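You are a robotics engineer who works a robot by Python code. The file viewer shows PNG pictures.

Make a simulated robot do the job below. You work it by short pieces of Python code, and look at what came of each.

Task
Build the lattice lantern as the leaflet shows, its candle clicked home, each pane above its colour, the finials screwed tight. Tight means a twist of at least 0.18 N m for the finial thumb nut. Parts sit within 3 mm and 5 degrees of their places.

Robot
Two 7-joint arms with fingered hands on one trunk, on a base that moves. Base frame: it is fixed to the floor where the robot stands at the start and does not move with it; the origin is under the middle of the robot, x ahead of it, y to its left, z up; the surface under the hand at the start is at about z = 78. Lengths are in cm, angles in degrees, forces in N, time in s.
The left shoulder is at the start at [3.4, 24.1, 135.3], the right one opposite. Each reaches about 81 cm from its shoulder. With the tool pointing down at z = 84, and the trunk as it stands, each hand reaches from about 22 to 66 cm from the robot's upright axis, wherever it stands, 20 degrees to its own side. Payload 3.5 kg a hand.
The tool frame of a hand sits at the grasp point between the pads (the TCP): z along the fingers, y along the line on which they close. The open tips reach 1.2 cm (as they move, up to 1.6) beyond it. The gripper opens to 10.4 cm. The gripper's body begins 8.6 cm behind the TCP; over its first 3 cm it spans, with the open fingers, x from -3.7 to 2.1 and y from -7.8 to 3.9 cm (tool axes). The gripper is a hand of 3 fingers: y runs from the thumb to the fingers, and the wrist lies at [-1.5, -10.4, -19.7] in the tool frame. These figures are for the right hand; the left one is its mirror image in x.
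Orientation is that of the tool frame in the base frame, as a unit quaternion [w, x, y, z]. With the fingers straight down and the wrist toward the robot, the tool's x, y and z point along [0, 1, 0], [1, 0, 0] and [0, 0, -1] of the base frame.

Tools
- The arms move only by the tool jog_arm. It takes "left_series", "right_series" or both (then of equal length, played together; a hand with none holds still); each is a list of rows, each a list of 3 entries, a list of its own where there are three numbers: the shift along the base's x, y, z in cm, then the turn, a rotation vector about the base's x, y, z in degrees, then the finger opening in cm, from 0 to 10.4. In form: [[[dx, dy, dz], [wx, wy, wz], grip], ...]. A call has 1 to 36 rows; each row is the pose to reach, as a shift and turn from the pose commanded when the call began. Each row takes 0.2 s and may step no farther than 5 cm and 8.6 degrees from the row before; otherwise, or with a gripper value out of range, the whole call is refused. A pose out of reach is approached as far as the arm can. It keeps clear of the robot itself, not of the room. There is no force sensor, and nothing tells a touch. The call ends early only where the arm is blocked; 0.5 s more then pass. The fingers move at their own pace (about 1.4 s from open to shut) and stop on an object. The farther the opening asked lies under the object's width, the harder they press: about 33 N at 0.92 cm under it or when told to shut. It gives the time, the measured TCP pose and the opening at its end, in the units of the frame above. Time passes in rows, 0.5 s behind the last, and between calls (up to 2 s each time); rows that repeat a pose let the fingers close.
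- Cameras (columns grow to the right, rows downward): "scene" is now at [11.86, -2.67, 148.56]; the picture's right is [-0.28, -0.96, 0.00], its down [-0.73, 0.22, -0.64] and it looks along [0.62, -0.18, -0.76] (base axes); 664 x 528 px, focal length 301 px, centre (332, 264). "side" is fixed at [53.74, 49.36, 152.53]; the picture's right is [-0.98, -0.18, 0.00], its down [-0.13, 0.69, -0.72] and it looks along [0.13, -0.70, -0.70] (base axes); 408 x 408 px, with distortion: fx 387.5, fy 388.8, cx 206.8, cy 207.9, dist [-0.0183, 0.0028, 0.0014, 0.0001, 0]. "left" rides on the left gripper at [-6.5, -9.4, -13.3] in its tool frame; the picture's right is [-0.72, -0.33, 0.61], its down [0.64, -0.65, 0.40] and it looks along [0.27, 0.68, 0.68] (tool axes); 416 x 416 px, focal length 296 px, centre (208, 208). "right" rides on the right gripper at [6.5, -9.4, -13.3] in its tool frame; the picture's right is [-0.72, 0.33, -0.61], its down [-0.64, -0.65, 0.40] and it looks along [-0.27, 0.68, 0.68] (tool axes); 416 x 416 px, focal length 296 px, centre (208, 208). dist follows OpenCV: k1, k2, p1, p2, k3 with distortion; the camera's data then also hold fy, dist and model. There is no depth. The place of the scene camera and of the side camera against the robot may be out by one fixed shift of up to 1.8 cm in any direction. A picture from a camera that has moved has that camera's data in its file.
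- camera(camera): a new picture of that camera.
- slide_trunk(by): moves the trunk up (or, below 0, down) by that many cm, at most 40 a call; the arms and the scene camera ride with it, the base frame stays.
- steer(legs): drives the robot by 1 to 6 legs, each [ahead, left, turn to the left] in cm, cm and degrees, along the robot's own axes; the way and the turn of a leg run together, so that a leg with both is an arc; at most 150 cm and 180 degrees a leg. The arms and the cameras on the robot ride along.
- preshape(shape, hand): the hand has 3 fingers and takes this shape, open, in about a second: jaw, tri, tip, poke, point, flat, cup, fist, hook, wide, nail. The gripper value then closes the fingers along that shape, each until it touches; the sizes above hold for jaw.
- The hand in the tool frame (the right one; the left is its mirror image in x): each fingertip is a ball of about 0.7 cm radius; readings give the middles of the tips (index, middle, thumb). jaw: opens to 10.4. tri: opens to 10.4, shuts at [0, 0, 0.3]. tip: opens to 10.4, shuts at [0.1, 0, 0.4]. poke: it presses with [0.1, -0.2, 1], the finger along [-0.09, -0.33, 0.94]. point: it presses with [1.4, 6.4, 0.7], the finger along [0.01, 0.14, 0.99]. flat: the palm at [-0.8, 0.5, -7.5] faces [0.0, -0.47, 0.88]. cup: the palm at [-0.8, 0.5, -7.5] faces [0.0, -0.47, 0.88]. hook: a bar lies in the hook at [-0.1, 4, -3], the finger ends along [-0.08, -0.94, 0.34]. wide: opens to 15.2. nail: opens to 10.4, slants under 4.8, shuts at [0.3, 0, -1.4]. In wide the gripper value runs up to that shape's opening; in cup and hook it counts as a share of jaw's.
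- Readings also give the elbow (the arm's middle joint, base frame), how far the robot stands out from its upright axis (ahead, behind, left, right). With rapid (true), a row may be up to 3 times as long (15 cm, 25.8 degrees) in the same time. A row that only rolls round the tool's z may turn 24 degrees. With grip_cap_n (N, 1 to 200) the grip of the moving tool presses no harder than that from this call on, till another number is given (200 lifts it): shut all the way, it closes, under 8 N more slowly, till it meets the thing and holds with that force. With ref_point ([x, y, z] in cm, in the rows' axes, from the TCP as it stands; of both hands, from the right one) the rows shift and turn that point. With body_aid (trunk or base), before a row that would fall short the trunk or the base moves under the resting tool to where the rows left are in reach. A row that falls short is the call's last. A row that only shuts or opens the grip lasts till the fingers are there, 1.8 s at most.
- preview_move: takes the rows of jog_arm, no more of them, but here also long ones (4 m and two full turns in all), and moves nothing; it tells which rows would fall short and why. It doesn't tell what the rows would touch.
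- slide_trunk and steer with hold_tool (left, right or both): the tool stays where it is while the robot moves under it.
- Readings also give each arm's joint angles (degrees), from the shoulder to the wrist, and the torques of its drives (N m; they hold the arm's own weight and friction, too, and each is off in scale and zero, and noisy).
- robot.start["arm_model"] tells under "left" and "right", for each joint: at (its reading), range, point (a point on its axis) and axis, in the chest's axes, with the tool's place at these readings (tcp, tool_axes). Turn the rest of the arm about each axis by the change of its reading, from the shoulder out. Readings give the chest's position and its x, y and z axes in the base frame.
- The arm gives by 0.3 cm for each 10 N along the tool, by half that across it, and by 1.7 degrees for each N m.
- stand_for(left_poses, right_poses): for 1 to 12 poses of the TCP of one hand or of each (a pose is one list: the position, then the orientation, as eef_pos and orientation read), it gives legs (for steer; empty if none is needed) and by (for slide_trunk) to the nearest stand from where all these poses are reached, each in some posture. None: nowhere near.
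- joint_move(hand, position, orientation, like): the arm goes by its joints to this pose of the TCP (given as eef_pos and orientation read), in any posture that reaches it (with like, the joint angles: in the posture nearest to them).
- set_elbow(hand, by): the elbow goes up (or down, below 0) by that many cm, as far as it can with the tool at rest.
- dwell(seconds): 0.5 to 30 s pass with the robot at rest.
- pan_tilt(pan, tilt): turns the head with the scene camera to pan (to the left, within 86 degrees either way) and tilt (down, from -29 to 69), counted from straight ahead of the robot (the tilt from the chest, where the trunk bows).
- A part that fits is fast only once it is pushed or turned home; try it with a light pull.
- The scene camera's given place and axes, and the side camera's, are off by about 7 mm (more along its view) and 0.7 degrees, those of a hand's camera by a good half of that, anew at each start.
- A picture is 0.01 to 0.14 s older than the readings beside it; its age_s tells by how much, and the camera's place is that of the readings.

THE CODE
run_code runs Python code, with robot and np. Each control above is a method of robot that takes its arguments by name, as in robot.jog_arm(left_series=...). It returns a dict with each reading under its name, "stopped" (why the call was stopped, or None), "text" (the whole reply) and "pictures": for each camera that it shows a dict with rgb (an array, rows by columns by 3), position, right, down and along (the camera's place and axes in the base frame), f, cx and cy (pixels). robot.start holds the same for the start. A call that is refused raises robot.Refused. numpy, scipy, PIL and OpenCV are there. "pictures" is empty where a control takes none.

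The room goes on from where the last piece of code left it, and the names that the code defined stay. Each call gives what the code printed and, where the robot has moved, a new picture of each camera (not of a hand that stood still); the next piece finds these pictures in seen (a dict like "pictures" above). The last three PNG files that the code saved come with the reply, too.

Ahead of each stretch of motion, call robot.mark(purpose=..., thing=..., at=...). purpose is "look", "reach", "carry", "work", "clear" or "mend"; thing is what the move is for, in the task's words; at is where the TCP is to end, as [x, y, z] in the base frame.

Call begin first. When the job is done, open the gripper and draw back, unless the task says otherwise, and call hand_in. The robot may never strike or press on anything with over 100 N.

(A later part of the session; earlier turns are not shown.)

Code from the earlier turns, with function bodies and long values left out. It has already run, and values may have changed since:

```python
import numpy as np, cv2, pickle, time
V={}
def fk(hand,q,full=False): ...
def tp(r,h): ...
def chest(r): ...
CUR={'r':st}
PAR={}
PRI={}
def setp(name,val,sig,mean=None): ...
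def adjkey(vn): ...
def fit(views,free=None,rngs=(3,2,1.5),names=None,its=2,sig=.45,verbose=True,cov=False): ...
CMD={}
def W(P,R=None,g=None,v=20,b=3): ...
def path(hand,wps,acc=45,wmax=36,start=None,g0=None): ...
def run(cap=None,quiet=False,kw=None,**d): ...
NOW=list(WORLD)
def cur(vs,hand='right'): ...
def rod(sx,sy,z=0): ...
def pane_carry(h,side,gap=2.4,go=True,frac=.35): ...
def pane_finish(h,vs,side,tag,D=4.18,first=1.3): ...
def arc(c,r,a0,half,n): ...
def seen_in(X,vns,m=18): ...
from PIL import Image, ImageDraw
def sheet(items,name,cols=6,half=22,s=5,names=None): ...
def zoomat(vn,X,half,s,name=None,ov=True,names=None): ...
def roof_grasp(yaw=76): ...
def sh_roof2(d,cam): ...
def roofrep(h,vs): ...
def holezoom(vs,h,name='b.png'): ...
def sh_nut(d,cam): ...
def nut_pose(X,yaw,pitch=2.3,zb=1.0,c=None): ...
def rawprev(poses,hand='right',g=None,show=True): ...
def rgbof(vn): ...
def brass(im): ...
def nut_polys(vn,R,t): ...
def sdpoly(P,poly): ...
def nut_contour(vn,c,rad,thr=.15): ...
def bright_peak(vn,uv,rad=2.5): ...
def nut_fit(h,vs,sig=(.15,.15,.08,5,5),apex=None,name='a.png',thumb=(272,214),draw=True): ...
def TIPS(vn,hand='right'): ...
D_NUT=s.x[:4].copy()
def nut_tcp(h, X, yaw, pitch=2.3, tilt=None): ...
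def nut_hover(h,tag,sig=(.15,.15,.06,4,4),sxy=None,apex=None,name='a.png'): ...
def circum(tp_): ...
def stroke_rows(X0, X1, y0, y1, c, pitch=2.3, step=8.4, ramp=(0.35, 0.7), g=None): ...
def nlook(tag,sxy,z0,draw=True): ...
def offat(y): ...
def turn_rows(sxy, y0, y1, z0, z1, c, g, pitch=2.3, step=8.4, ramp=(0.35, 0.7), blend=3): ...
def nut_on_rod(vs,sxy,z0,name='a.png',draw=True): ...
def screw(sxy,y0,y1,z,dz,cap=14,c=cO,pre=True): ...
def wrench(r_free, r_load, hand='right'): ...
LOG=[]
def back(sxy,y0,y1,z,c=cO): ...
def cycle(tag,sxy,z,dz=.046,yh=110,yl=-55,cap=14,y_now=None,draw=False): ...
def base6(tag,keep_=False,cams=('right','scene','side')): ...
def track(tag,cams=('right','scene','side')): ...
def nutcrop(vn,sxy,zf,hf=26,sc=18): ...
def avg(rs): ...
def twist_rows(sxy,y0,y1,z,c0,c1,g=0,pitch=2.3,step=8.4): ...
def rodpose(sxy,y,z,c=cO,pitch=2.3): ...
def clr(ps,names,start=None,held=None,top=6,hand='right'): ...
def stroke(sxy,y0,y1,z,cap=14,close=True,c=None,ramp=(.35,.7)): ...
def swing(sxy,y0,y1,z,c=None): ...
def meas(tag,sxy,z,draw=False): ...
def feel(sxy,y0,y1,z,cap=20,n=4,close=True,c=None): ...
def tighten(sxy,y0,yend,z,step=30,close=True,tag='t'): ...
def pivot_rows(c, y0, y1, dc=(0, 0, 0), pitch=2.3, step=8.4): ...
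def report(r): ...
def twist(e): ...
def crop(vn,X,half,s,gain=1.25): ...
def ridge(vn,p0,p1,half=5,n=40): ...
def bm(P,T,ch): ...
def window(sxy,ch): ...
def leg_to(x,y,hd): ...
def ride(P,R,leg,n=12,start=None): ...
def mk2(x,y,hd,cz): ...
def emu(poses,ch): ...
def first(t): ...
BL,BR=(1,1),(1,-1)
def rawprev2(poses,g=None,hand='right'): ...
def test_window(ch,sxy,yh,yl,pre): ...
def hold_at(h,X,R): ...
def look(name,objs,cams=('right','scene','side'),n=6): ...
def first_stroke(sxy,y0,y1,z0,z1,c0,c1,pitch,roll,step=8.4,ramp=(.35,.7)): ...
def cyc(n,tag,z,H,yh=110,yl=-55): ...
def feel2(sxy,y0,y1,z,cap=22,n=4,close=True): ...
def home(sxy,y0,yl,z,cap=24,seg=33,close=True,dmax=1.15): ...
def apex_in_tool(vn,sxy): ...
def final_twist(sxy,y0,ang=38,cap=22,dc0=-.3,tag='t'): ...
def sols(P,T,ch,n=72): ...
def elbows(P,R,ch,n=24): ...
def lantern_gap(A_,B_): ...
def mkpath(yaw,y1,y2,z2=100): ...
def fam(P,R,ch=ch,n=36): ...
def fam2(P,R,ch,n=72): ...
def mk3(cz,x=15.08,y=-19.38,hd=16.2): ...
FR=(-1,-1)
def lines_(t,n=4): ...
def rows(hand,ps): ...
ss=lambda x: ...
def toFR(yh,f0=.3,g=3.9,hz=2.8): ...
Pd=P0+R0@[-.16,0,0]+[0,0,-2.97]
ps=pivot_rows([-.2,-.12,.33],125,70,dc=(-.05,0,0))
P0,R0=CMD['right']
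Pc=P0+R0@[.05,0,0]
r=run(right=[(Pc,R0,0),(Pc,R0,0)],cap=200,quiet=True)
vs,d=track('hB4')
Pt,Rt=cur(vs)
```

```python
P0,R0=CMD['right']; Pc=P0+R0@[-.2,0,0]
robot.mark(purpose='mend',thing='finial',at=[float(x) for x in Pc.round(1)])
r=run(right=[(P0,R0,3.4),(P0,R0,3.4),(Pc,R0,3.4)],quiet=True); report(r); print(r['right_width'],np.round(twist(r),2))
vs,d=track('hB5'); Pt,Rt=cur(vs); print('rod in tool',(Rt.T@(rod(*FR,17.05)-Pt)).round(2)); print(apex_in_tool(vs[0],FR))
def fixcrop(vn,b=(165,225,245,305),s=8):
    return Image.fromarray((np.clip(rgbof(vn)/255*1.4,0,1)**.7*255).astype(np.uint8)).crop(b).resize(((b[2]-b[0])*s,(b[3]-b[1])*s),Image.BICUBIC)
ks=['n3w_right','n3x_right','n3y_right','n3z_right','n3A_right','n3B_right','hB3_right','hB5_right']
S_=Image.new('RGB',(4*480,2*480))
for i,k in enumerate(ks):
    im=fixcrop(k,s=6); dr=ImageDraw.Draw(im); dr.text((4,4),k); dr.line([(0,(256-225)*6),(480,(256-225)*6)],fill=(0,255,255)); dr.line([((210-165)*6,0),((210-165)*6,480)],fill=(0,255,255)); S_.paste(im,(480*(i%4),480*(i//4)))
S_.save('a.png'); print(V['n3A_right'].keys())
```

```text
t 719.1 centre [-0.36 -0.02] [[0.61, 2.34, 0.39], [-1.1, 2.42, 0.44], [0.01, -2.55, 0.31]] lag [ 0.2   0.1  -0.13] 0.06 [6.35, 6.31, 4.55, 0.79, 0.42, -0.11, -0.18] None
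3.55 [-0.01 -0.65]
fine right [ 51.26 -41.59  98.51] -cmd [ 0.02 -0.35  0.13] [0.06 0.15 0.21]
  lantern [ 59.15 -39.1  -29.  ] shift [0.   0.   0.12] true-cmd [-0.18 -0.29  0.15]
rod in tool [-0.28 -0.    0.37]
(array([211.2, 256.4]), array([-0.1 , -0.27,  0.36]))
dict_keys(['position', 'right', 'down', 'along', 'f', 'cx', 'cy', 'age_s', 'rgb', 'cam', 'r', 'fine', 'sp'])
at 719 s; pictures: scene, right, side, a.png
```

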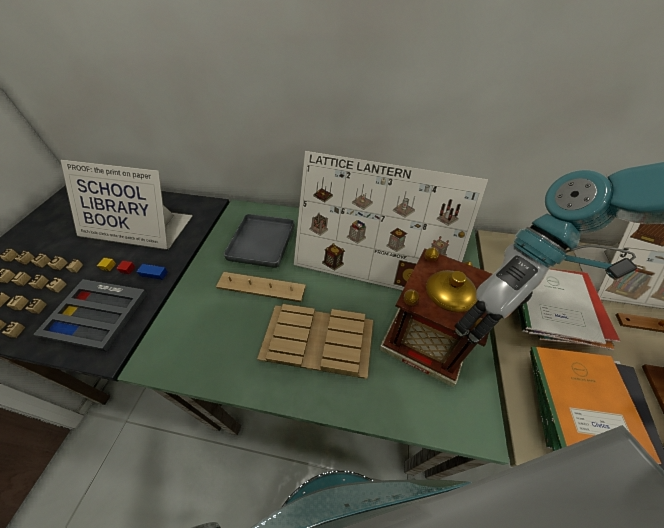

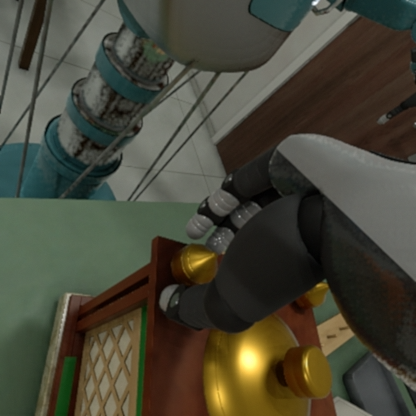

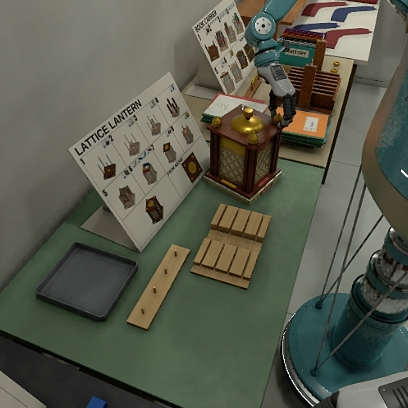

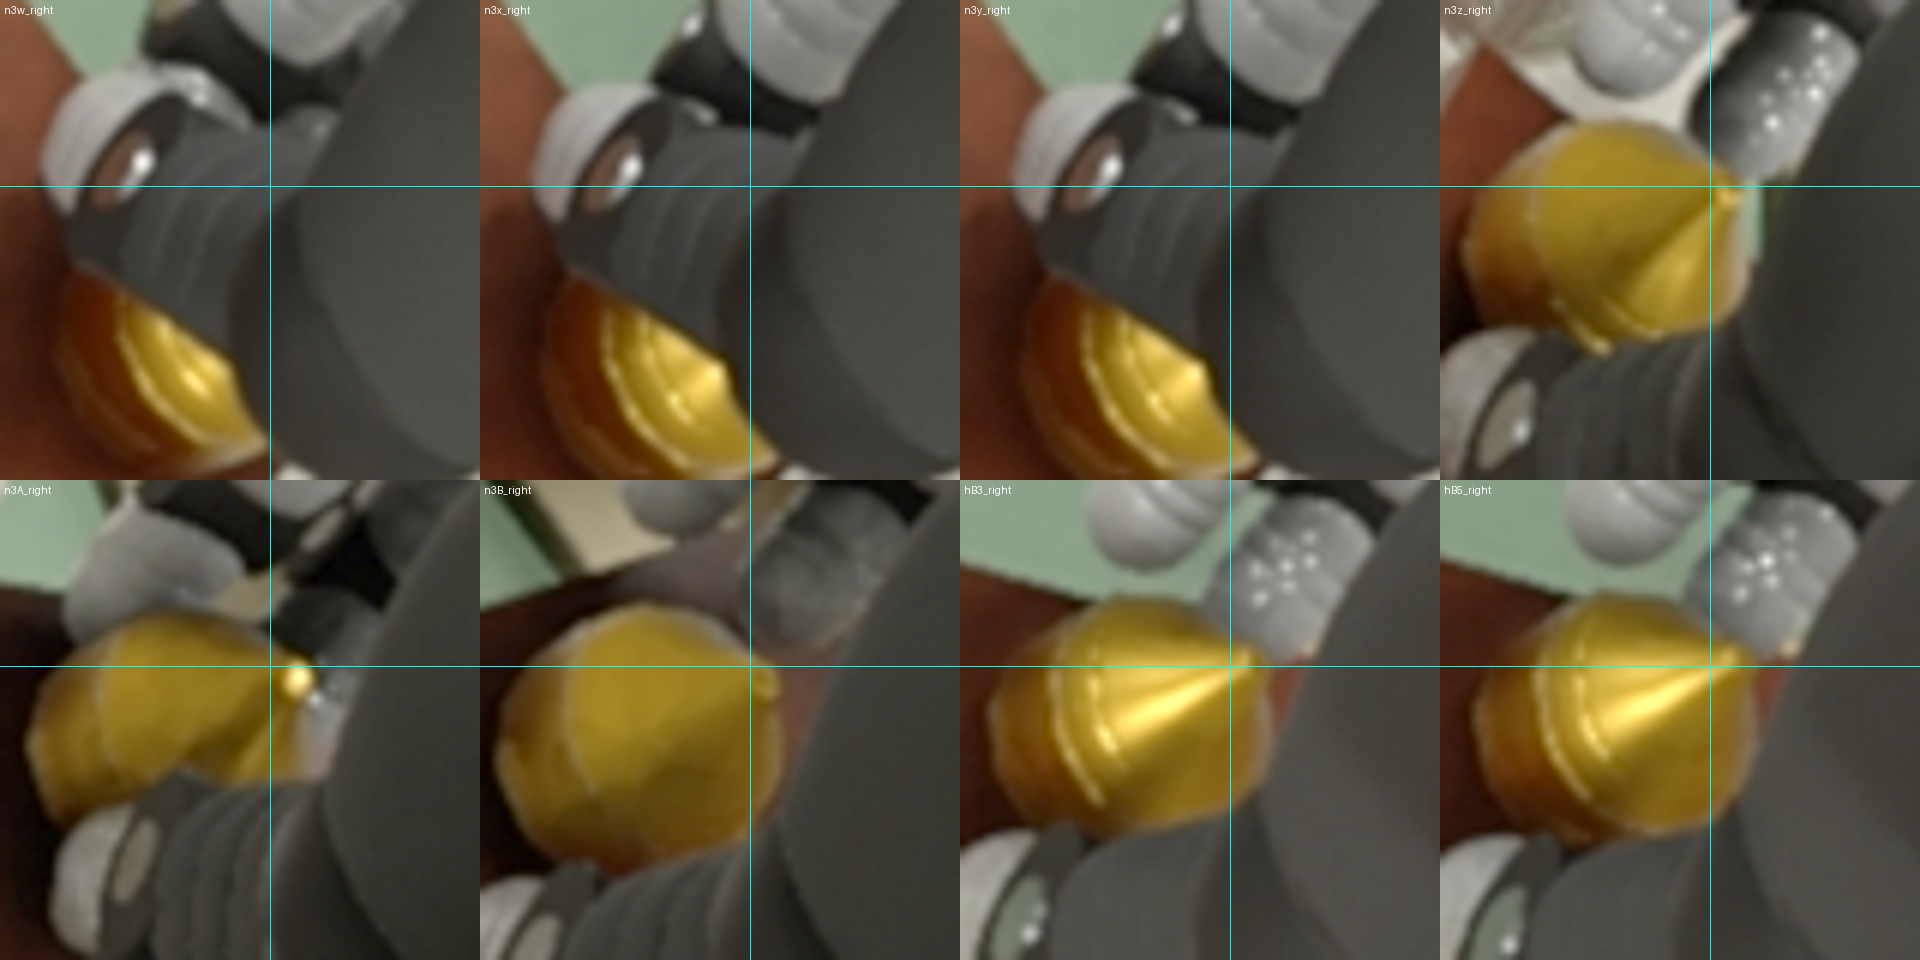

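```python
P0,R0=CMD['right']; Pc=P0+R0@[-.16,0,0]
robot.mark(purpose='work',thing='finial',at=[float(x) for x in Pc.round(1)])
r=run(right=[(Pc,R0,3.4),(Pc,R0,0),(Pc,R0,0)],cap=14,quiet=True); report(r); print(r['right_width'],np.round(twist(r),2))
vs=look('hB6',NOW); fit(vs,free=lambda k:k.startswith('adj'),rngs=(4,2.5,1.5,1.2),verbose=False); Pt,Rt=cur(vs); print('rod in tool',(Rt.T@(rod(*FR,17.05)-Pt)).round(2)); print(apex_in_tool(vs[0],FR))
S_=Image.new('RGB',(2*640,640))
for i,k in enumerate(['n3A_right','hB6_right']):
    im=fixcrop(k,s=8); dr=ImageDraw.Draw(im); dr.text((4,4),k); dr.line([(0,(256-225)*8),(640,(256-225)*8)],fill=(0,255,255)); dr.line([((210-165)*8,0),((210-165)*8,640)],fill=(0,255,255)); S_.paste(im,(640*i,0))
S_.save('a.png')
for k in ('n3z_right','n3A_right'): e=V[k]['r']; print(k,e['time'],e['right_fingertips'],e['right_width'])
```

```text
t 720.8 centre [-0.2  -0.09] [[0.71, 1.02, 0.42], [-1.09, 1.04, 0.26], [-0.01, -1.51, 0.31]] lag [ 0.12  0.08 -0.15] 0.06 [6.53, 6.25, 4.52, 0.99, 0.1, 0.37, -0.26] None
1.2 [ 0.   -2.46]
fine right [ 51.22 -41.33  98.38] -cmd [-0.15 -0.19 -0.  ] [0.   0.16 0.14]
rod in tool [-0.03 -0.08  0.3 ]
(array([208.4, 254.5]), array([ 0.14, -0.34,  0.29]))
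n3z_right 700.9 [[0.59, 2.01, 0.31], [-1.11, 2.33, 0.41], [-0.02, -1.99, 0.12]] 3.27
n3A_right 703.8 [[0.66, 0.83, 0.42], [-1.32, 1.06, 0.4], [-0.43, -1.71, 0.17]] 0.84
at 721 s; pictures: scene, right, side, a.png
```

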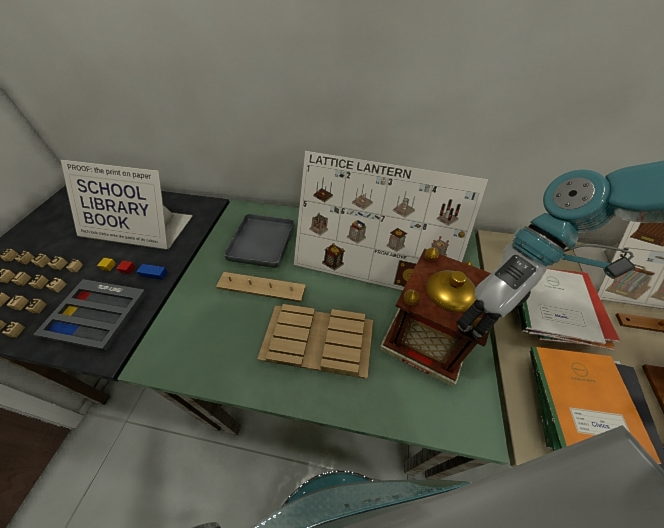

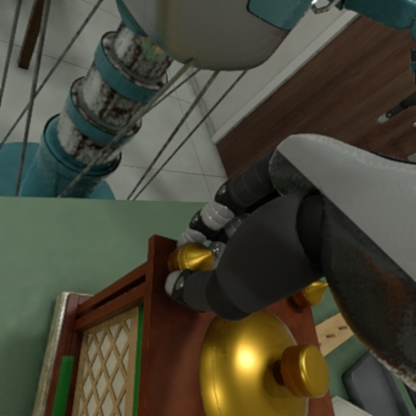

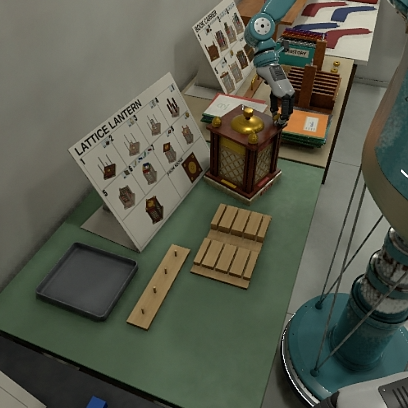

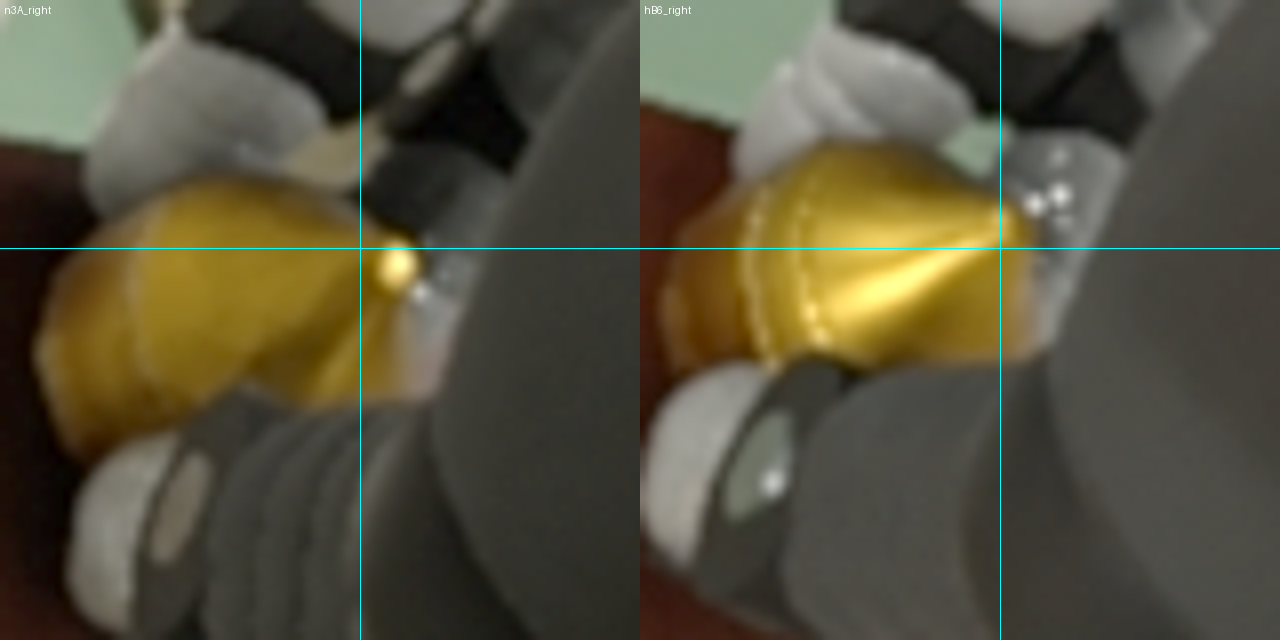

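```python
y=125
r=run(right=pivot_rows([-.2,-.12,.33],y,y-31,dc=(.04,0,0)),cap=200,quiet=True); y-=31; cx,f,_=report(r); T1=twist(r); print('  twist',np.round(T1,2),r['right_width'],r['right_joint angles'])
if not r['stopped'] and T1[0]<.32 and -.72<cx[0]<0 and f[2][0]>-1.0 and T1[1]>-8:
    r=run(right=pivot_rows([-.45,-.19,.33],y,y-20,dc=(-.05,0,0),step=25),kw=dict(rapid=True),quiet=True); y-=20; report(r); print('  twist',np.round(twist(r),2),r['right_width'],r['right_joint angles'])
P0,R0=CMD['right']; robot.mark(purpose='clear',thing='finial',at=[float(x) for x in P0.round(1)])
r=run(right=[(P0,R0,3.9)],quiet=True); print(np.round(twist(r),2),r['right_width'],r['right_joint angles'],r['right_elbow'])
vs,d=track('hB7'); Pt,Rt=cur(vs); print('rod in tool',(Rt.T@(rod(*FR,17.05)-Pt)).round(2)); print(apex_in_tool(vs[0],FR))
```

```text
t 722.3 centre [-0.31 -0.1 ] [[0.77, 0.58, 0.43], [-0.87, 1.04, 0.53], [-0.72, -1.31, 0.25]] lag [ 0.54 -0.15 -0.01] 0.02 [7.05, 9.67, 7.05, -0.56, -0.24, 2.53, -0.51] None
  twist [  0.06 -10.98] 0.23 [-12.5, 100.7, -18.1, 124.1, 127.2, -33.7, -76.4]
[ 0.03 -0.03] 3.85 [-13.0, 100.6, -17.1, 123.9, 126.6, -33.9, -75.8] [37.96, -68.81, 133.77]
fine right [ 51.35 -41.22  98.52] -cmd [-0.07 -0.2   0.14] [0.11 0.08 0.01]
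  lantern [ 59.15 -39.1  -29.  ] shift [ 0.01  0.02 -0.11] true-cmd [-0.1  -0.21  0.12]
rod in tool [ 0.05 -0.14  0.33]
(array([206.8, 253. ]), array([ 0.25, -0.31,  0.32]))
at 724 s; pictures: scene, right, side
```

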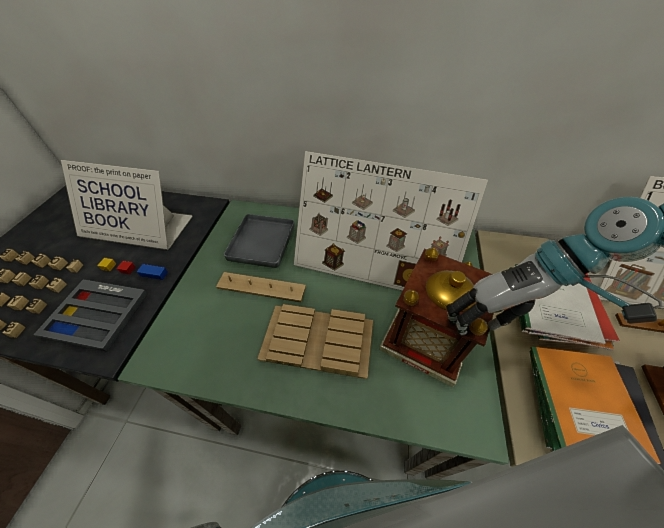

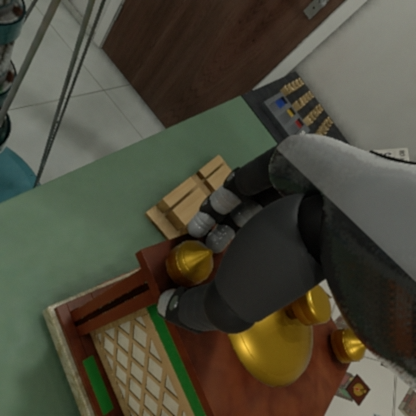

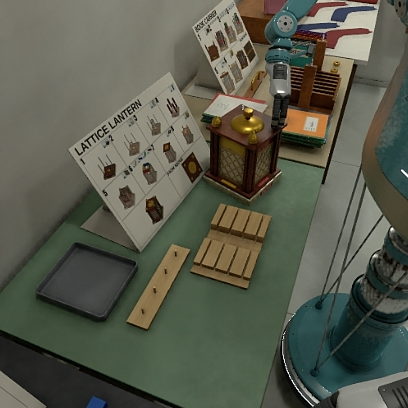

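```python
for e in LOG:
    if 'right_joint angles' in e and e['time']>255 and e['right_width']<2.6:
        P,R=tp(e,'right'); c,rad=circum(e['right_fingertips']); f=np.array(e['right_fingertips'])
        print('%.1f yaw %4.0f z %.2f w %.2f R %.2f c'%(e['time'],np.degrees(np.arctan2(R[1,1],R[0,1])),P[2],e['right_width'],rad),c.round(2),'T',np.round(twist(e),2),'J6 %.0f'%e['right_joint angles'][5],f.ravel().round(2).tolist())
print(PAR['d_nut'],D_NUT)
```

```text
39, -0.79, -1.76, 0.17]
403.5 yaw   62 z 79.36 w 1.91 R 1.81 c [-0.06  0.1 ] T [-0.02 -0.12] J6 -80 [0.67, 1.76, 0.36, -1.17, 1.53, 0.44, -0.06, -1.71, 0.25]
406.2 yaw  112 z 100.19 w 1.83 R 1.78 c [-0.14 -0.01] T [0.04 0.43] J6 -94 [0.54, 1.63, 0.29, -1.13, 1.46, 0.37, 0.04, -1.78, 0.37]
407.0 yaw  112 z 99.66 w 1.83 R 1.78 c [-0.14 -0.01] T [-0.02 -0.34] J6 -92 [0.54, 1.63, 0.29, -1.13, 1.46, 0.37, 0.04, -1.78, 0.37]
408.0 yaw  112 z 98.92 w 1.83 R 1.78 c [-0.14 -0.01] T [-0.02  0.02] J6 -92 [0.54, 1.63, 0.29, -1.13, 1.46, 0.37, 0.04, -1.78, 0.37]
412.8 yaw  -55 z 98.90 w 1.68 R 1.69 c [-0.14 -0.1 ] T [-0.05  1.25] J6 -89 [0.59, 1.42, 0.42, -1.18, 1.23, 0.44, 0.04, -1.78, 0.37]
425.7 yaw  -55 z 98.88 w 1.57 R 1.74 c [-0.27 -0.37] T [ 0.03 -5.64] J6 -90 [0.73, 1.05, 0.33, -1.1, 1.16, 0.37, 0.09, -2.07, 0.23]
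437.4 yaw  -55 z 98.91 w 1.42 R 1.73 c [-0.39 -0.31] T [ 0.1  -3.88] J6 -90 [0.66, 1.07, 0.34, -1.07, 1.28, 0.41, 0.16, -1.96, 0.29]
449.9 yaw  -55 z 98.74 w 1.78 R 1.68 c [-0.35 -0.3 ] T [ 0.08 -4.71] J6 -90 [0.61, 1.09, 0.32, -0.99, 1.26, 0.35, 0.06, -1.93, 0.26]
462.9 yaw  -55 z 98.61 w 1.53 R 1.70 c [-0.44 -0.28] T [ 0.08 -7.96] J6 -89 [0.68, 1.0, 0.37, -1.13, 1.28, 0.41, 0.09, -1.9, 0.32]
475.0 yaw  -55 z 98.69 w 1.61 R 1.76 c [-0.35 -0.26] T [ 0.09 -8.48] J6 -89 [0.63, 1.2, 0.41, -1.09, 1.33, 0.47, 0.02, -1.98, 0.4]
486.2 yaw  -55 z 98.55 w 1.77 R 1.71 c [-0.19 -0.23] T [ 0.05 -4.91] J6 -89 [0.59, 1.29, 0.3, -1.13, 1.2, 0.42, -0.05, -1.93, 0.36]
498.6 yaw  -55 z 98.55 w 1.60 R 1.71 c [-0.34 -0.29] T [ 0.07 -6.47] J6 -89 [0.71, 1.06, 0.45, -1.12, 1.23, 0.39, 0.05, -1.95, 0.21]
507.8 yaw   69 z 98.36 w 1.45 R 1.68 c [-0.08 -0.18] T [ 0.07 -1.35] J6 -83 [0.72, 1.29, 0.4, -1.1, 1.15, 0.39, -0.05, -1.86, 0.23]
509.4 yaw   27 z 98.47 w 1.48 R 1.71 c [-0.14 -0.26] T [ 0.05 -3.54] J6 -64 [0.49, 1.33, 0.3, -1.1, 1.15, 0.39, 0.06, -1.96, 0.28]
511.0 yaw  -14 z 98.39 w 1.48 R 1.74 c [-0.17 -0.33] T [ 0.06 -4.14] J6 -60 [0.71, 1.18, 0.42, -1.1, 1.15, 0.39, 0.01, -2.06, 0.27]
512.6 yaw  -55 z 98.54 w 1.52 R 1.67 c [-0.19 -0.31] T [ 0.16 -3.17] J6 -89 [0.55, 1.18, 0.43, -1.1, 1.08, 0.36, -0.22, -1.98, 0.3]
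518.5 yaw   30 z 98.44 w 1.73 R 1.61 c [ 0.05 -0.07] T [0.1  1.01] J6 -66 [0.48, 1.48, 0.16, -1.06, 1.1, 0.4, 0.06, -1.68, 0.16]
519.6 yaw    0 z 98.43 w 1.62 R 1.63 c [ 0.03 -0.06] T [0.03 2.26] J6 -58 [0.47, 1.51, 0.22, -1.14, 1.07, 0.33, 0.06, -1.68, 0.16]
520.7 yaw  -30 z 98.38 w 1.48 R 1.66 c [ 0.13 -0.14] T [0.13 2.47] J6 -70 [0.82, 1.37, 0.19, -1.07, 1.01, 0.29, -0.45, -1.7, 0.14]
521.7 yaw  -55 z 98.38 w 0.79 R 1.37 c [0.17 0.3 ] T [0.05 8.67] J6 -89 [0.97, 1.41, 0.33, -1.19, 0.12, 0.03, -0.35, -0.97, 0.01]
527.5 yaw    5 z 98.60 w 1.13 R 1.69 c [-0.38 -0.18] T [-0.04 -3.11] J6 -56 [0.77, 1.06, 0.41, -1.27, 1.26, 0.43, 0.08, -1.8, 0.27]
528.8 yaw  -28 z 98.57 w 0.98 R 1.59 c [-0.74 -0.13] T [ 0.2  -7.77] J6 -68 [0.58, 0.75, 0.32, -1.09, 1.42, 0.45, -0.79, -1.72, 0.1]
532.8 yaw  -28 z 98.52 w 1.13 R 1.52 c [-0.11 -0.24] T [-0.03  3.09] J6 -68 [0.32, 1.22, 0.38, -1.2, 0.82, 0.37, -0.27, -1.76, 0.13]
534.1 yaw  -61 z 98.34 w 1.00 R 1.52 c [-0.38 -0.37] T [0.25 0.03] J6 -93 [0.58, 0.81, 0.35, -1.2, 0.91, 0.43, -1.23, -1.63, 0.12]
534.8 yaw  -61 z 98.45 w 1.01 R 1.55 c [ 0.1  -0.51] T [ 0.01 11.31] J6 -93 [0.55, 0.97, 0.36, -0.77, 0.77, 0.36, -0.71, -1.83, 0.17]
548.4 yaw  -62 z 79.39 w 1.71 R 1.73 c [-0.25  0.09] T [0.01 0.23] J6 -61 [0.71, 1.54, 0.39, -1.11, 1.6, 0.39, -0.06, -1.63, 0.28]
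549.4 yaw  -62 z 81.53 w 1.71 R 1.73 c [-0.25  0.09] T [-0.05  0.38] J6 -53 [0.71, 1.54, 0.39, -1.11, 1.6, 0.39, -0.06, -1.63, 0.28]
554.8 yaw  100 z 98.22 w 1.65 R 1.72 c [-0.37 -0.01] T [-0.15 -0.08] J6 33 [0.61, 1.4, 0.37, -1.08, 1.55, 0.36, 0.02, -1.69, 0.27]
556.0 yaw  100 z 103.45 w 1.69 R 1.73 c [-0.37 -0.02] T [-0.04  0.45] J6 34 [0.61, 1.4, 0.37, -1.08, 1.55, 0.36, -0.17, -1.74, 0.24]
558.3 yaw   76 z 103.58 w 1.66 R 1.72 c [-0.39 -0.03] T [-0.    0.23] J6 34 [0.57, 1.4, 0.48, -1.08, 1.55, 0.36, -0.17, -1.74, 0.24]
560.7 yaw  112 z 100.26 w 1.65 R 1.72 c [-0.39 -0.03] T [-0.02  0.55] J6 60 [0.57, 1.4, 0.48, -1.08, 1.55, 0.36, -0.05, -1.71, 0.33]
562.0 yaw  112 z 99.15 w 1.63 R 1.74 c [-0.45 -0.01] T [-0.01  0.32] J6 59 [0.57, 1.4, 0.48, -1.11, 1.6, 0.33, -0.05, -1.71, 0.33]
566.7 yaw  -55 z 98.84 w 1.70 R 1.67 c [-0.37 -0.07] T [ 0.12 -2.3 ] J6 -87 [0.57, 1.31, 0.27, -1.09, 1.44, 0.24, -0.05, -1.71, 0.33]
579.2 yaw  -55 z 98.98 w 1.51 R 1.69 c [-0.18 -0.3 ] T [ 0.04 -1.89] J6 -90 [0.71, 1.13, 0.39, -1.09, 1.12, 0.34, 0.0, -1.98, 0.15]
591.4 yaw  -55 z 98.82 w 1.50 R 1.72 c [-0.13 -0.32] T [-0.05  0.48] J6 -90 [0.64, 1.22, 0.36, -1.07, 1.12, 0.41, -0.1, -2.04, 0.26]
603.9 yaw  -55 z 98.66 w 1.67 R 1.77 c [-0.19 -0.29] T [ 0.07 -0.41] J6 -90 [0.62, 1.29, 0.41, -1.18, 1.18, 0.33, 0.16, -2.03, 0.36]
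616.0 yaw  -55 z 98.67 w 1.63 R 1.78 c [-0.14 -0.27] T [ 0.06 -2.35] J6 -90 [0.55, 1.37, 0.44, -1.13, 1.21, 0.4, 0.01, -2.04, 0.3]
628.4 yaw  -55 z 98.56 w 1.57 R 1.70 c [-0.19 -0.35] T [ 0.05 -3.78] J6 -91 [0.67, 1.12, 0.39, -1.04, 1.13, 0.35, 0.29, -1.98, 0.29]
640.5 yaw  -55 z 98.59 w 1.35 R 1.68 c [-0.29 -0.33] T [ 0.02 -3.43] J6 -90 [0.65, 1.06, 0.54, -1.09, 1.14, 0.38, 0.11, -1.96, 0.25]
652.8 yaw  -55 z 98.51 w 1.45 R 1.72 c [-0.21 -0.35] T [0.01 0.94] J6 -90 [0.59, 1.17, 0.49, -1.07, 1.14, 0.4, -0.01, -2.06, 0.15]
661.5 yaw   69 z 98.54 w 1.54 R 1.69 c [-0.29 -0.24] T [ 0.06 -3.73] J6 -30 [0.65, 1.16, 0.35, -1.1, 1.24, 0.41, -0.1, -1.92, 0.2]
663.1 yaw   28 z 98.41 w 1.60 R 1.68 c [-0.31 -0.25] T [ 0.06 -3.6 ] J6 -41 [0.66, 1.13, 0.28, -1.1, 1.24, 0.41, -0.1, -1.92, 0.2]
664.9 yaw  -14 z 98.48 w 1.54 R 1.67 c [-0.4  -0.28] T [ 0.02 -3.5 ] J6 -73 [0.6, 1.06, 0.38, -1.1, 1.24, 0.41, -0.1, -1.92, 0.2]
666.8 yaw  -55 z 98.54 w 1.57 R 1.67 c [-0.41 -0.28] T [ 0.05 -4.84] J6 -90 [0.59, 1.06, 0.35, -1.1, 1.24, 0.41, -0.1, -1.92, 0.2]
675.7 yaw   77 z 98.49 w 1.48 R 1.68 c [-0.15 -0.25] T [ 0.11 -3.99] J6 -36 [0.68, 1.21, 0.3, -1.17, 1.08, 0.35, -0.07, -1.93, 0.2]
677.2 yaw   44 z 98.53 w 1.36 R 1.68 c [-0.23 -0.24] T [ 0.27 -5.43] J6 12 [0.92, 0.98, 0.45, -1.16, 1.16, 0.31, -0.47, -1.9, 0.2]
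677.9 yaw   35 z 98.41 w 1.37 R 1.72 c [-0.16 -0.24] T [ 0.36 -5.72] J6 16 [1.18, 0.84, 0.22, -1.16, 1.16, 0.31, -0.31, -1.96, 0.21]
678.4 yaw   35 z 98.45 w 1.44 R 1.63 c [-0.19 -0.37] T [ 0.32 -2.64] J6 16 [0.13, 1.23, 0.42, -1.2, 0.91, 0.33, 0.1, -1.98, 0.21]
684.2 yaw  112 z 98.48 w 1.37 R 1.66 c [-0.19 -0.29] T [ 0.01 -2.48] J6 -60 [0.95, 0.92, 0.34, -1.12, 1.09, 0.39, 0.08, -1.93, 0.27]
685.7 yaw   70 z 98.64 w 0.08 R 0.99 c [0.08 0.86] T [ 0.05 -5.76] J6 -25 [0.59, 0.01, 0.29, -0.91, 0.76, 0.31, 0.23, -0.12, -0.08]
686.6 yaw   70 z 98.65 w 0.02 R 2.97 c [-2.51 -1.63] T [ 0.17 -4.33] J6 -25 [0.43, -1.17, -0.29, -0.62, 0.67, 0.51, -0.21, 0.26, -0.3]
692.9 yaw  135 z 98.58 w 1.51 R 1.72 c [-0.23 -0.1 ] T [-0.03 -0.57] J6 -79 [0.77, 1.29, 0.41, -1.22, 1.3, 0.35, 0.03, -1.8, 0.27]
694.4 yaw   97 z 98.57 w 1.30 R 1.72 c [-0.41 -0.21] T [ 0.16 -0.66] J6 -52 [0.73, 1.07, 0.38, -1.22, 1.3, 0.35, -0.86, -1.87, 0.17]
695.3 yaw   81 z 98.73 w 0.61 R 5.31 c [-2.48 -4.11] T [-0.   -4.05] J6 -38 [0.44, 0.33, 0.19, -1.06, 1.01, 0.52, 0.75, 0.11, -0.24]
702.5 yaw  -28 z 98.53 w 1.37 R 1.68 c [-0.1  -0.29] T [ 0.02 -0.36] J6 -80 [0.63, 1.22, 0.38, -1.05, 1.09, 0.43, 0.01, -1.97, 0.37]
703.8 yaw  -61 z 98.63 w 0.84 R 1.52 c [-0.46 -0.19] T [ 0.17 -3.09] J6 -92 [0.66, 0.83, 0.42, -1.32, 1.06, 0.4, -0.43, -1.71, 0.17]
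704.5 yaw  -83 z 98.59 w 0.72 R 1.59 c [-0.52 -0.08] T [ 0.4  -5.86] J6 -98 [0.8, 0.79, 0.42, -1.57, 1.11, 0.44, -0.77, -1.65, 0.18]
717.0 yaw  125 z 98.39 w 0.78 R 1.36 c [-0.57 -0.19] T [ 0.09 -8.58] J6 -53 [0.36, 0.8, 0.48, -1.1, 1.06, 0.33, 0.21, -1.31, 0.25]
720.8 yaw  125 z 98.53 w 1.20 R 1.44 c [-0.2  -0.09] T [ 0.   -2.46] J6 -52 [0.71, 1.02, 0.42, -1.09, 1.04, 0.26, -0.01, -1.51, 0.31]
722.3 yaw   94 z 98.38 w 0.23 R 1.28 c [-0.31 -0.1 ] T [  0.06 -10.98] J6 -34 [0.77, 0.58, 0.43, -0.87, 1.04, 0.53, -0.72, -1.31, 0.25]
[1.26 1.52 3.12 0.47] [1.23 1.62 3.19 0.44]
at 724 s; pictures: none, as the robot has not moved
```

```python
for e in LOG:
    if 'right_joint angles' in e and 255<e['time']<400 and e['right_width']<2.6:
        P,R=tp(e,'right'); c,rad=circum(e['right_fingertips']); f=np.array(e['right_fingertips'])
        print('%.1f yaw %4.0f z %.2f w %.2f R %.2f c'%(e['time'],np.degrees(np.arctan2(R[1,1],R[0,1])),P[2],e['right_width'],rad),c.round(2),'T',np.round(twist(e),2),f[2].round(2).tolist())
for vn in ('n3z_right','hB3_right','hB5_right','hB7_right'):
    if vn.startswith('n3'): print(vn,apex_in_tool(vn,BL)); continue
    k=adjkey(vn); p0=PAR[k].copy(); pr=PRI[k]; setp(k,p0,[.3,.3,.3,.6,.6,.6])
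    fit([vn],free=lambda q:q==k,rngs=(4,2.5,1.5,1.2),verbose=False); Pt,Rt=cur([vn]); print(vn,PAR[k].round(2),'rod in tool',(Rt.T@(rod(*FR,17.05)-Pt)).round(2),apex_in_tool(vn,FR))
    PAR[k]=p0; PRI[k]=pr
r=CUR['r']; ch=chest(r)
for y in (94,63,45):
    P,R=rodpose(FR,y,16.05); print('yaw',y)
    for q,m in fam(P,R,ch,n=36):
        E=ch[0]+ch[1]@fk('right',q,True)[2][3]
        if m>0: print('  ',q.round(0),round(m,1),E.round(0))
```

```text
288.9 yaw  110 z 98.93 w 1.86 R 1.77 c [-0.45 -0.23] T [-0.   -0.85] [0.09, -1.91, 0.21]
293.7 yaw  -55 z 98.68 w 1.59 R 1.69 c [-0.39 -0.24] T [ 0.03 -6.06] [-0.03, -1.89, 0.33]
301.5 yaw  110 z 98.92 w 1.80 R 1.75 c [-0.3  -0.24] T [-0.03 -0.09] [0.0, -1.96, 0.34]
306.4 yaw  -55 z 98.65 w 1.64 R 1.65 c [-0.26 -0.15] T [ 0.06 -1.38] [0.07, -1.77, 0.24]
314.2 yaw  110 z 98.74 w 1.96 R 1.76 c [-0.31 -0.22] T [-0.02 -0.46] [0.01, -1.95, 0.2]
318.9 yaw  -55 z 98.71 w 1.72 R 1.68 c [-0.25 -0.23] T [ 0.11 -5.99] [0.06, -1.88, 0.3]
327.0 yaw  110 z 98.75 w 1.71 R 1.72 c [-0.22 -0.22] T [ 0.03 -1.09] [-0.03, -1.93, 0.14]
331.7 yaw  -55 z 98.68 w 1.65 R 1.73 c [-0.31 -0.28] T [ 0.07 -6.06] [-0.03, -1.99, 0.22]
339.5 yaw  110 z 98.61 w 1.93 R 1.78 c [-0.3  -0.26] T [ 0.01 -1.21] [0.0, -2.02, 0.19]
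344.3 yaw  -55 z 98.51 w 1.83 R 1.75 c [-0.2  -0.28] T [ 0.09 -2.77] [0.02, -2.01, 0.25]
352.0 yaw  110 z 98.62 w 1.78 R 1.77 c [-0.29 -0.24] T [-0.02  0.05] [-0.03, -1.99, 0.32]
356.7 yaw  -55 z 98.59 w 1.57 R 1.75 c [-0.43 -0.28] T [ 0.11 -6.28] [0.14, -1.94, 0.25]
364.3 yaw  110 z 98.64 w 1.84 R 1.81 c [-0.3  -0.26] T [-0.05 -0.34] [-0.04, -2.05, 0.23]
369.2 yaw  -55 z 98.55 w 1.72 R 1.77 c [-0.41 -0.26] T [ 0.1  -1.55] [-0.1, -2.0, 0.31]
377.0 yaw  110 z 98.66 w 1.82 R 1.74 c [-0.29 -0.26] T [-0.03 -0.46] [0.01, -1.98, 0.29]
381.9 yaw  -55 z 98.59 w 1.22 R 1.73 c [-0.7  -0.32] T [ 0.07 -7.88] [0.28, -1.75, 0.28]
387.6 yaw    5 z 98.45 w 1.69 R 1.73 c [-0.22 -0.21] T [-0.02 -1.94] [0.07, -1.92, 0.32]
388.9 yaw  -15 z 98.54 w 1.42 R 1.72 c [-0.31 -0.22] T [ 0.2  -6.45] [-0.52, -1.93, 0.21]
389.4 yaw  -15 z 98.53 w 1.40 R 1.66 c [-0.33 -0.16] T [ 0.15 -5.57] [-0.48, -1.81, 0.25]
389.9 yaw  -15 z 98.54 w 1.39 R 1.69 c [-0.33 -0.2 ] T [ 0.21 -4.98] [-0.23, -1.89, 0.23]
393.2 yaw  -15 z 98.40 w 1.67 R 1.63 c [-0.25 -0.07] T [-0.01 -2.69] [0.01, -1.67, 0.21]
394.6 yaw  -47 z 98.39 w 1.22 R 1.67 c [-0.72 -0.09] T [ 0.39 -9.72] [-0.79, -1.76, 0.17]
n3z_right (array([213.1, 258.1]), array([-0.28, -0.26,  0.38]))
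hB3_right [-0.15 -0.04  0.16 -0.02  0.03 -0.01] rod in tool [-0.36  0.05  0.42] (array([211.6, 256.2]), array([-0.15, -0.2 ,  0.41]))
hB5_right [-0.2   0.07  0.03 -0.05  0.06 -0.03] rod in tool [-0.27 -0.01  0.37] (array([211. , 256.4]), array([-0.1 , -0.27,  0.36]))
hB7_right [-0.03  0.04 -0.06 -0.12 -0.18 -0.23] rod in tool [ 0.06 -0.18  0.29] (array([206.7, 253. ]), array([ 0.28, -0.34,  0.28]))
yaw 94
   [  99.  -15.  122.  125.  -82. -101.  172.] 0.2 [ 53. -28. 131.]
   [106. -10. 128. 125. -86. -92. 171.] 1.2 [ 53. -30. 135.]
   [113.  -5. 134. 125. -90. -83. 171.] 1.5 [ 54. -33. 138.]
   [118.   1. 140. 125. -94. -74. 171.] 1.1 [ 54. -36. 141.]
   [124.   8. 145. 125. -99. -65. 172.] 0.0 [ 53. -40. 143.]
   [-47.  83.  27. 125. 108. -50. -63.] 19.1 [ 34. -70. 126.]
   [-31.  75.  16. 125. 102. -58. -60.] 19.2 [ 32. -70. 123.]
   [-24.  67.  15. 125.  98. -67. -58.] 19.2 [ 31. -69. 119.]
   [-19.  58.  16. 125.  93. -76. -57.] 19.2 [ 30. -67. 115.]
   [-14.  50.  18. 125.  89. -86. -57.] 19.2 [ 29. -65. 111.]
   [-11.  42.  20. 125.  85. -95. -58.] 19.2 [ 29. -62. 108.]
   [  -7.   34.   23.  125.   81. -104.  -59.] 11.2 [ 29. -59. 106.]
   [  -3.   26.   26.  125.   76. -113.  -61.] 2.2 [ 30. -55. 103.]
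   [ -39.  142.  -21.  125. -129.  -31. -168.] 3.7 [ 48. -55. 145.]
   [ -35.  134.  -19.  125. -146.  -25. -154.] 13.4 [ 46. -59. 144.]
   [ -27.  117.  -15.  125.  163.  -22. -108.] 1.0 [ 42. -65. 140.]
   [-21. 109. -15. 125. 141. -27. -88.] 19.2 [ 40. -67. 137.]
   [-11. 101. -20. 125. 126. -33. -75.] 19.2 [ 38. -69. 134.]
   [ 33.  94. -58. 125. 116. -41. -68.] 19.2 [ 36. -70. 130.]
yaw 63
   [  -8.   14.   34.  136.   60. -107.  -44.] 7.5 [ 25. -51. 101.]
   [  -3.    7.   37.  136.   55. -115.  -49.] 0.2 [ 26. -47. 100.]
   [  89.  -21.  117.  136.  -57. -112. -166.] 2.3 [ 51. -25. 127.]
   [  97.  -16.  124.  136.  -62. -104. -171.] 0.5 [ 53. -27. 130.]
   [-53.  69.  34. 136.  76. -44. -19.] 7.5 [ 28. -71. 123.]
   [-42.  62.  28. 136.  76. -53. -23.] 7.5 [ 26. -70. 119.]
   [-35.  54.  26. 136.  74. -62. -26.] 7.5 [ 25. -68. 115.]
   [-29.  45.  26. 136.  72. -72. -28.] 7.5 [ 24. -65. 112.]
   [-23.  37.  27. 136.  70. -81. -32.] 7.5 [ 23. -62. 108.]
   [-18.  30.  29. 136.  68. -90. -35.] 7.5 [ 23. -59. 105.]
   [-13.  22.  31. 136.  64. -98. -39.] 7.5 [ 24. -55. 103.]
   [-37. 140. -27. 136. -77. -32. 161.] 6.7 [ 47. -56. 145.]
   [-31. 132. -26. 136. -75. -23. 156.] 7.5 [ 45. -60. 144.]
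   [-25. 124. -27. 136. -69. -13. 146.] 7.5 [ 42. -63. 143.]
   [-16. 116. -29. 136. -36.  -6. 111.] 7.5 [ 40. -66. 141.]
   [ -4. 109. -37. 136.  53.  -8.  18.] 7.5 [ 37. -69. 138.]
   [ 21. 102. -56. 136.  71. -16.  -4.] 7.5 [ 35. -70. 134.]
   [ 67. 100. -97. 136.  76. -25. -11.] 7.5 [ 32. -71. 131.]
   [ 107.  104. -132.  136.   77.  -35.  -16.] 7.5 [ 30. -71. 127.]
   [ 127.  111. -146.  136.   76.  -44.  -19.] 0.9 [ 28. -71. 123.]
yaw 45
   [ -13.   10.   33.  143.   50. -100.  -31.] 0.9 [ 22. -50. 101.]
   [  -8.    3.   36.  143.   46. -107.  -37.] 0.9 [ 23. -46. 100.]
   [  -2.   -4.   41.  143.   41. -113.  -45.] 0.9 [ 25. -41. 100.]
   [  97.  -19.  127.  143.  -48. -104. -159.] 0.9 [ 52. -26. 130.]
   [ 104.  -13.  133.  143.  -51.  -96. -166.] 0.9 [ 53. -29. 134.]
   [ 111.   -6.  138.  143.  -54.  -88. -172.] 0.4 [ 54. -32. 137.]
   [-56.  67.  33. 143.  52. -44.  13.] 0.9 [ 26. -71. 123.]
   [-46.  59.  28. 143.  55. -52.   5.] 0.9 [ 24. -70. 119.]
   [-39.  51.  26. 143.  56. -60.  -1.] 0.9 [ 23. -68. 115.]
   [-33.  43.  26. 143.  56. -68.  -7.] 0.9 [ 22. -65. 111.]
   [-28.  34.  26. 143.  56. -76. -13.] 0.9 [ 21. -62. 108.]
   [-23.  26.  28. 143.  55. -84. -19.] 0.9 [ 21. -58. 105.]
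   [-18.  18.  30. 143.  52. -92. -25.] 0.9 [ 21. -54. 103.]
   [-38. 140. -26. 143. -50. -41. 149.] 0.9 [ 48. -56. 145.]
   [-33. 132. -26. 143. -43. -34. 138.] 0.9 [ 45. -60. 144.]
   [-26. 124. -27. 143. -32. -28. 123.] 0.9 [ 43. -64. 142.]
   [-17. 115. -31. 143. -16. -24. 102.] 0.9 [ 40. -66. 140.]
   [ -3. 108. -40. 143.   5. -23.  78.] 0.9 [ 37. -69. 137.]
   [ 25. 102. -63. 143.  24. -25.  54.] 0.9 [ 34. -70. 134.]
   [  72.  101. -105.  143.   38.  -30.   36.] 0.9 [ 31. -71. 130.]
   [ 107.  106. -135.  143.   46.  -37.   23.] 0.9 [ 29. -71. 127.]
at 724 s; pictures: none, as the robot has not moved
```

```python
ks=[k for k in V if V[k]['cam']=='right' and V[k]['r']['time']>285 and 1.0<V[k]['r']['right_width']<2.1 and V[k]['r']['right_eef_pos'][2]>90]
print([(k,V[k]['r']['time']) for k in ks])
ks=ks[-8:]
S_=Image.new('RGB',(4*500,2*500))
for i,k in enumerate(ks):
    im=fixcrop(k,b=(150,215,250,315),s=5); dr=ImageDraw.Draw(im); e=V[k]['r']; dr.text((4,4),'%s %.1f R %.2f %s'%(k,e['time'],circum(e['right_fingertips'])[1],e['right_fingertips'])); S_.paste(im,(500*(i%4),500*(i//4)))
S_.save('a.png')
```

```text
[('n1j0_right', 293.7), ('n1j02_right', 293.7), ('n1j1_right', 306.4), ('n1j12_right', 306.4), ('n1j2_right', 318.9), ('n1j22_right', 318.9), ('n1j3_right', 331.7), ('n1j32_right', 331.7), ('n1j4_right', 344.3), ('n1j42_right', 344.3), ('n1j5_right', 356.7), ('n1j52_right', 356.7), ('n1j6_right', 369.2), ('n1j62_right', 369.2), ('n1j7_right', 381.9), ('n1j72_right', 381.9), ('n1k_right', 381.9), ('n1n0_right', 388.9), ('n1p0_right', 394.6), ('n2c_right', 406.2), ('n2d_right', 407.0), ('n2e_right', 408.0), ('n2f_right', 412.8), ('n2h0_right', 425.7), ('n2h1_right', 437.4), ('n2h2_right', 449.9), ('n2k_right', 512.6), ('n3f_right', 558.3), ('n3g_right', 560.7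), ('n3h_right', 562.0), ('n3i_right', 566.7), ('n3m_right', 666.8), ('n3o_right', 678.4), ('n3v_right', 694.4), ('hB6_right', 720.8)]
at 724 s; pictures: a.png
```

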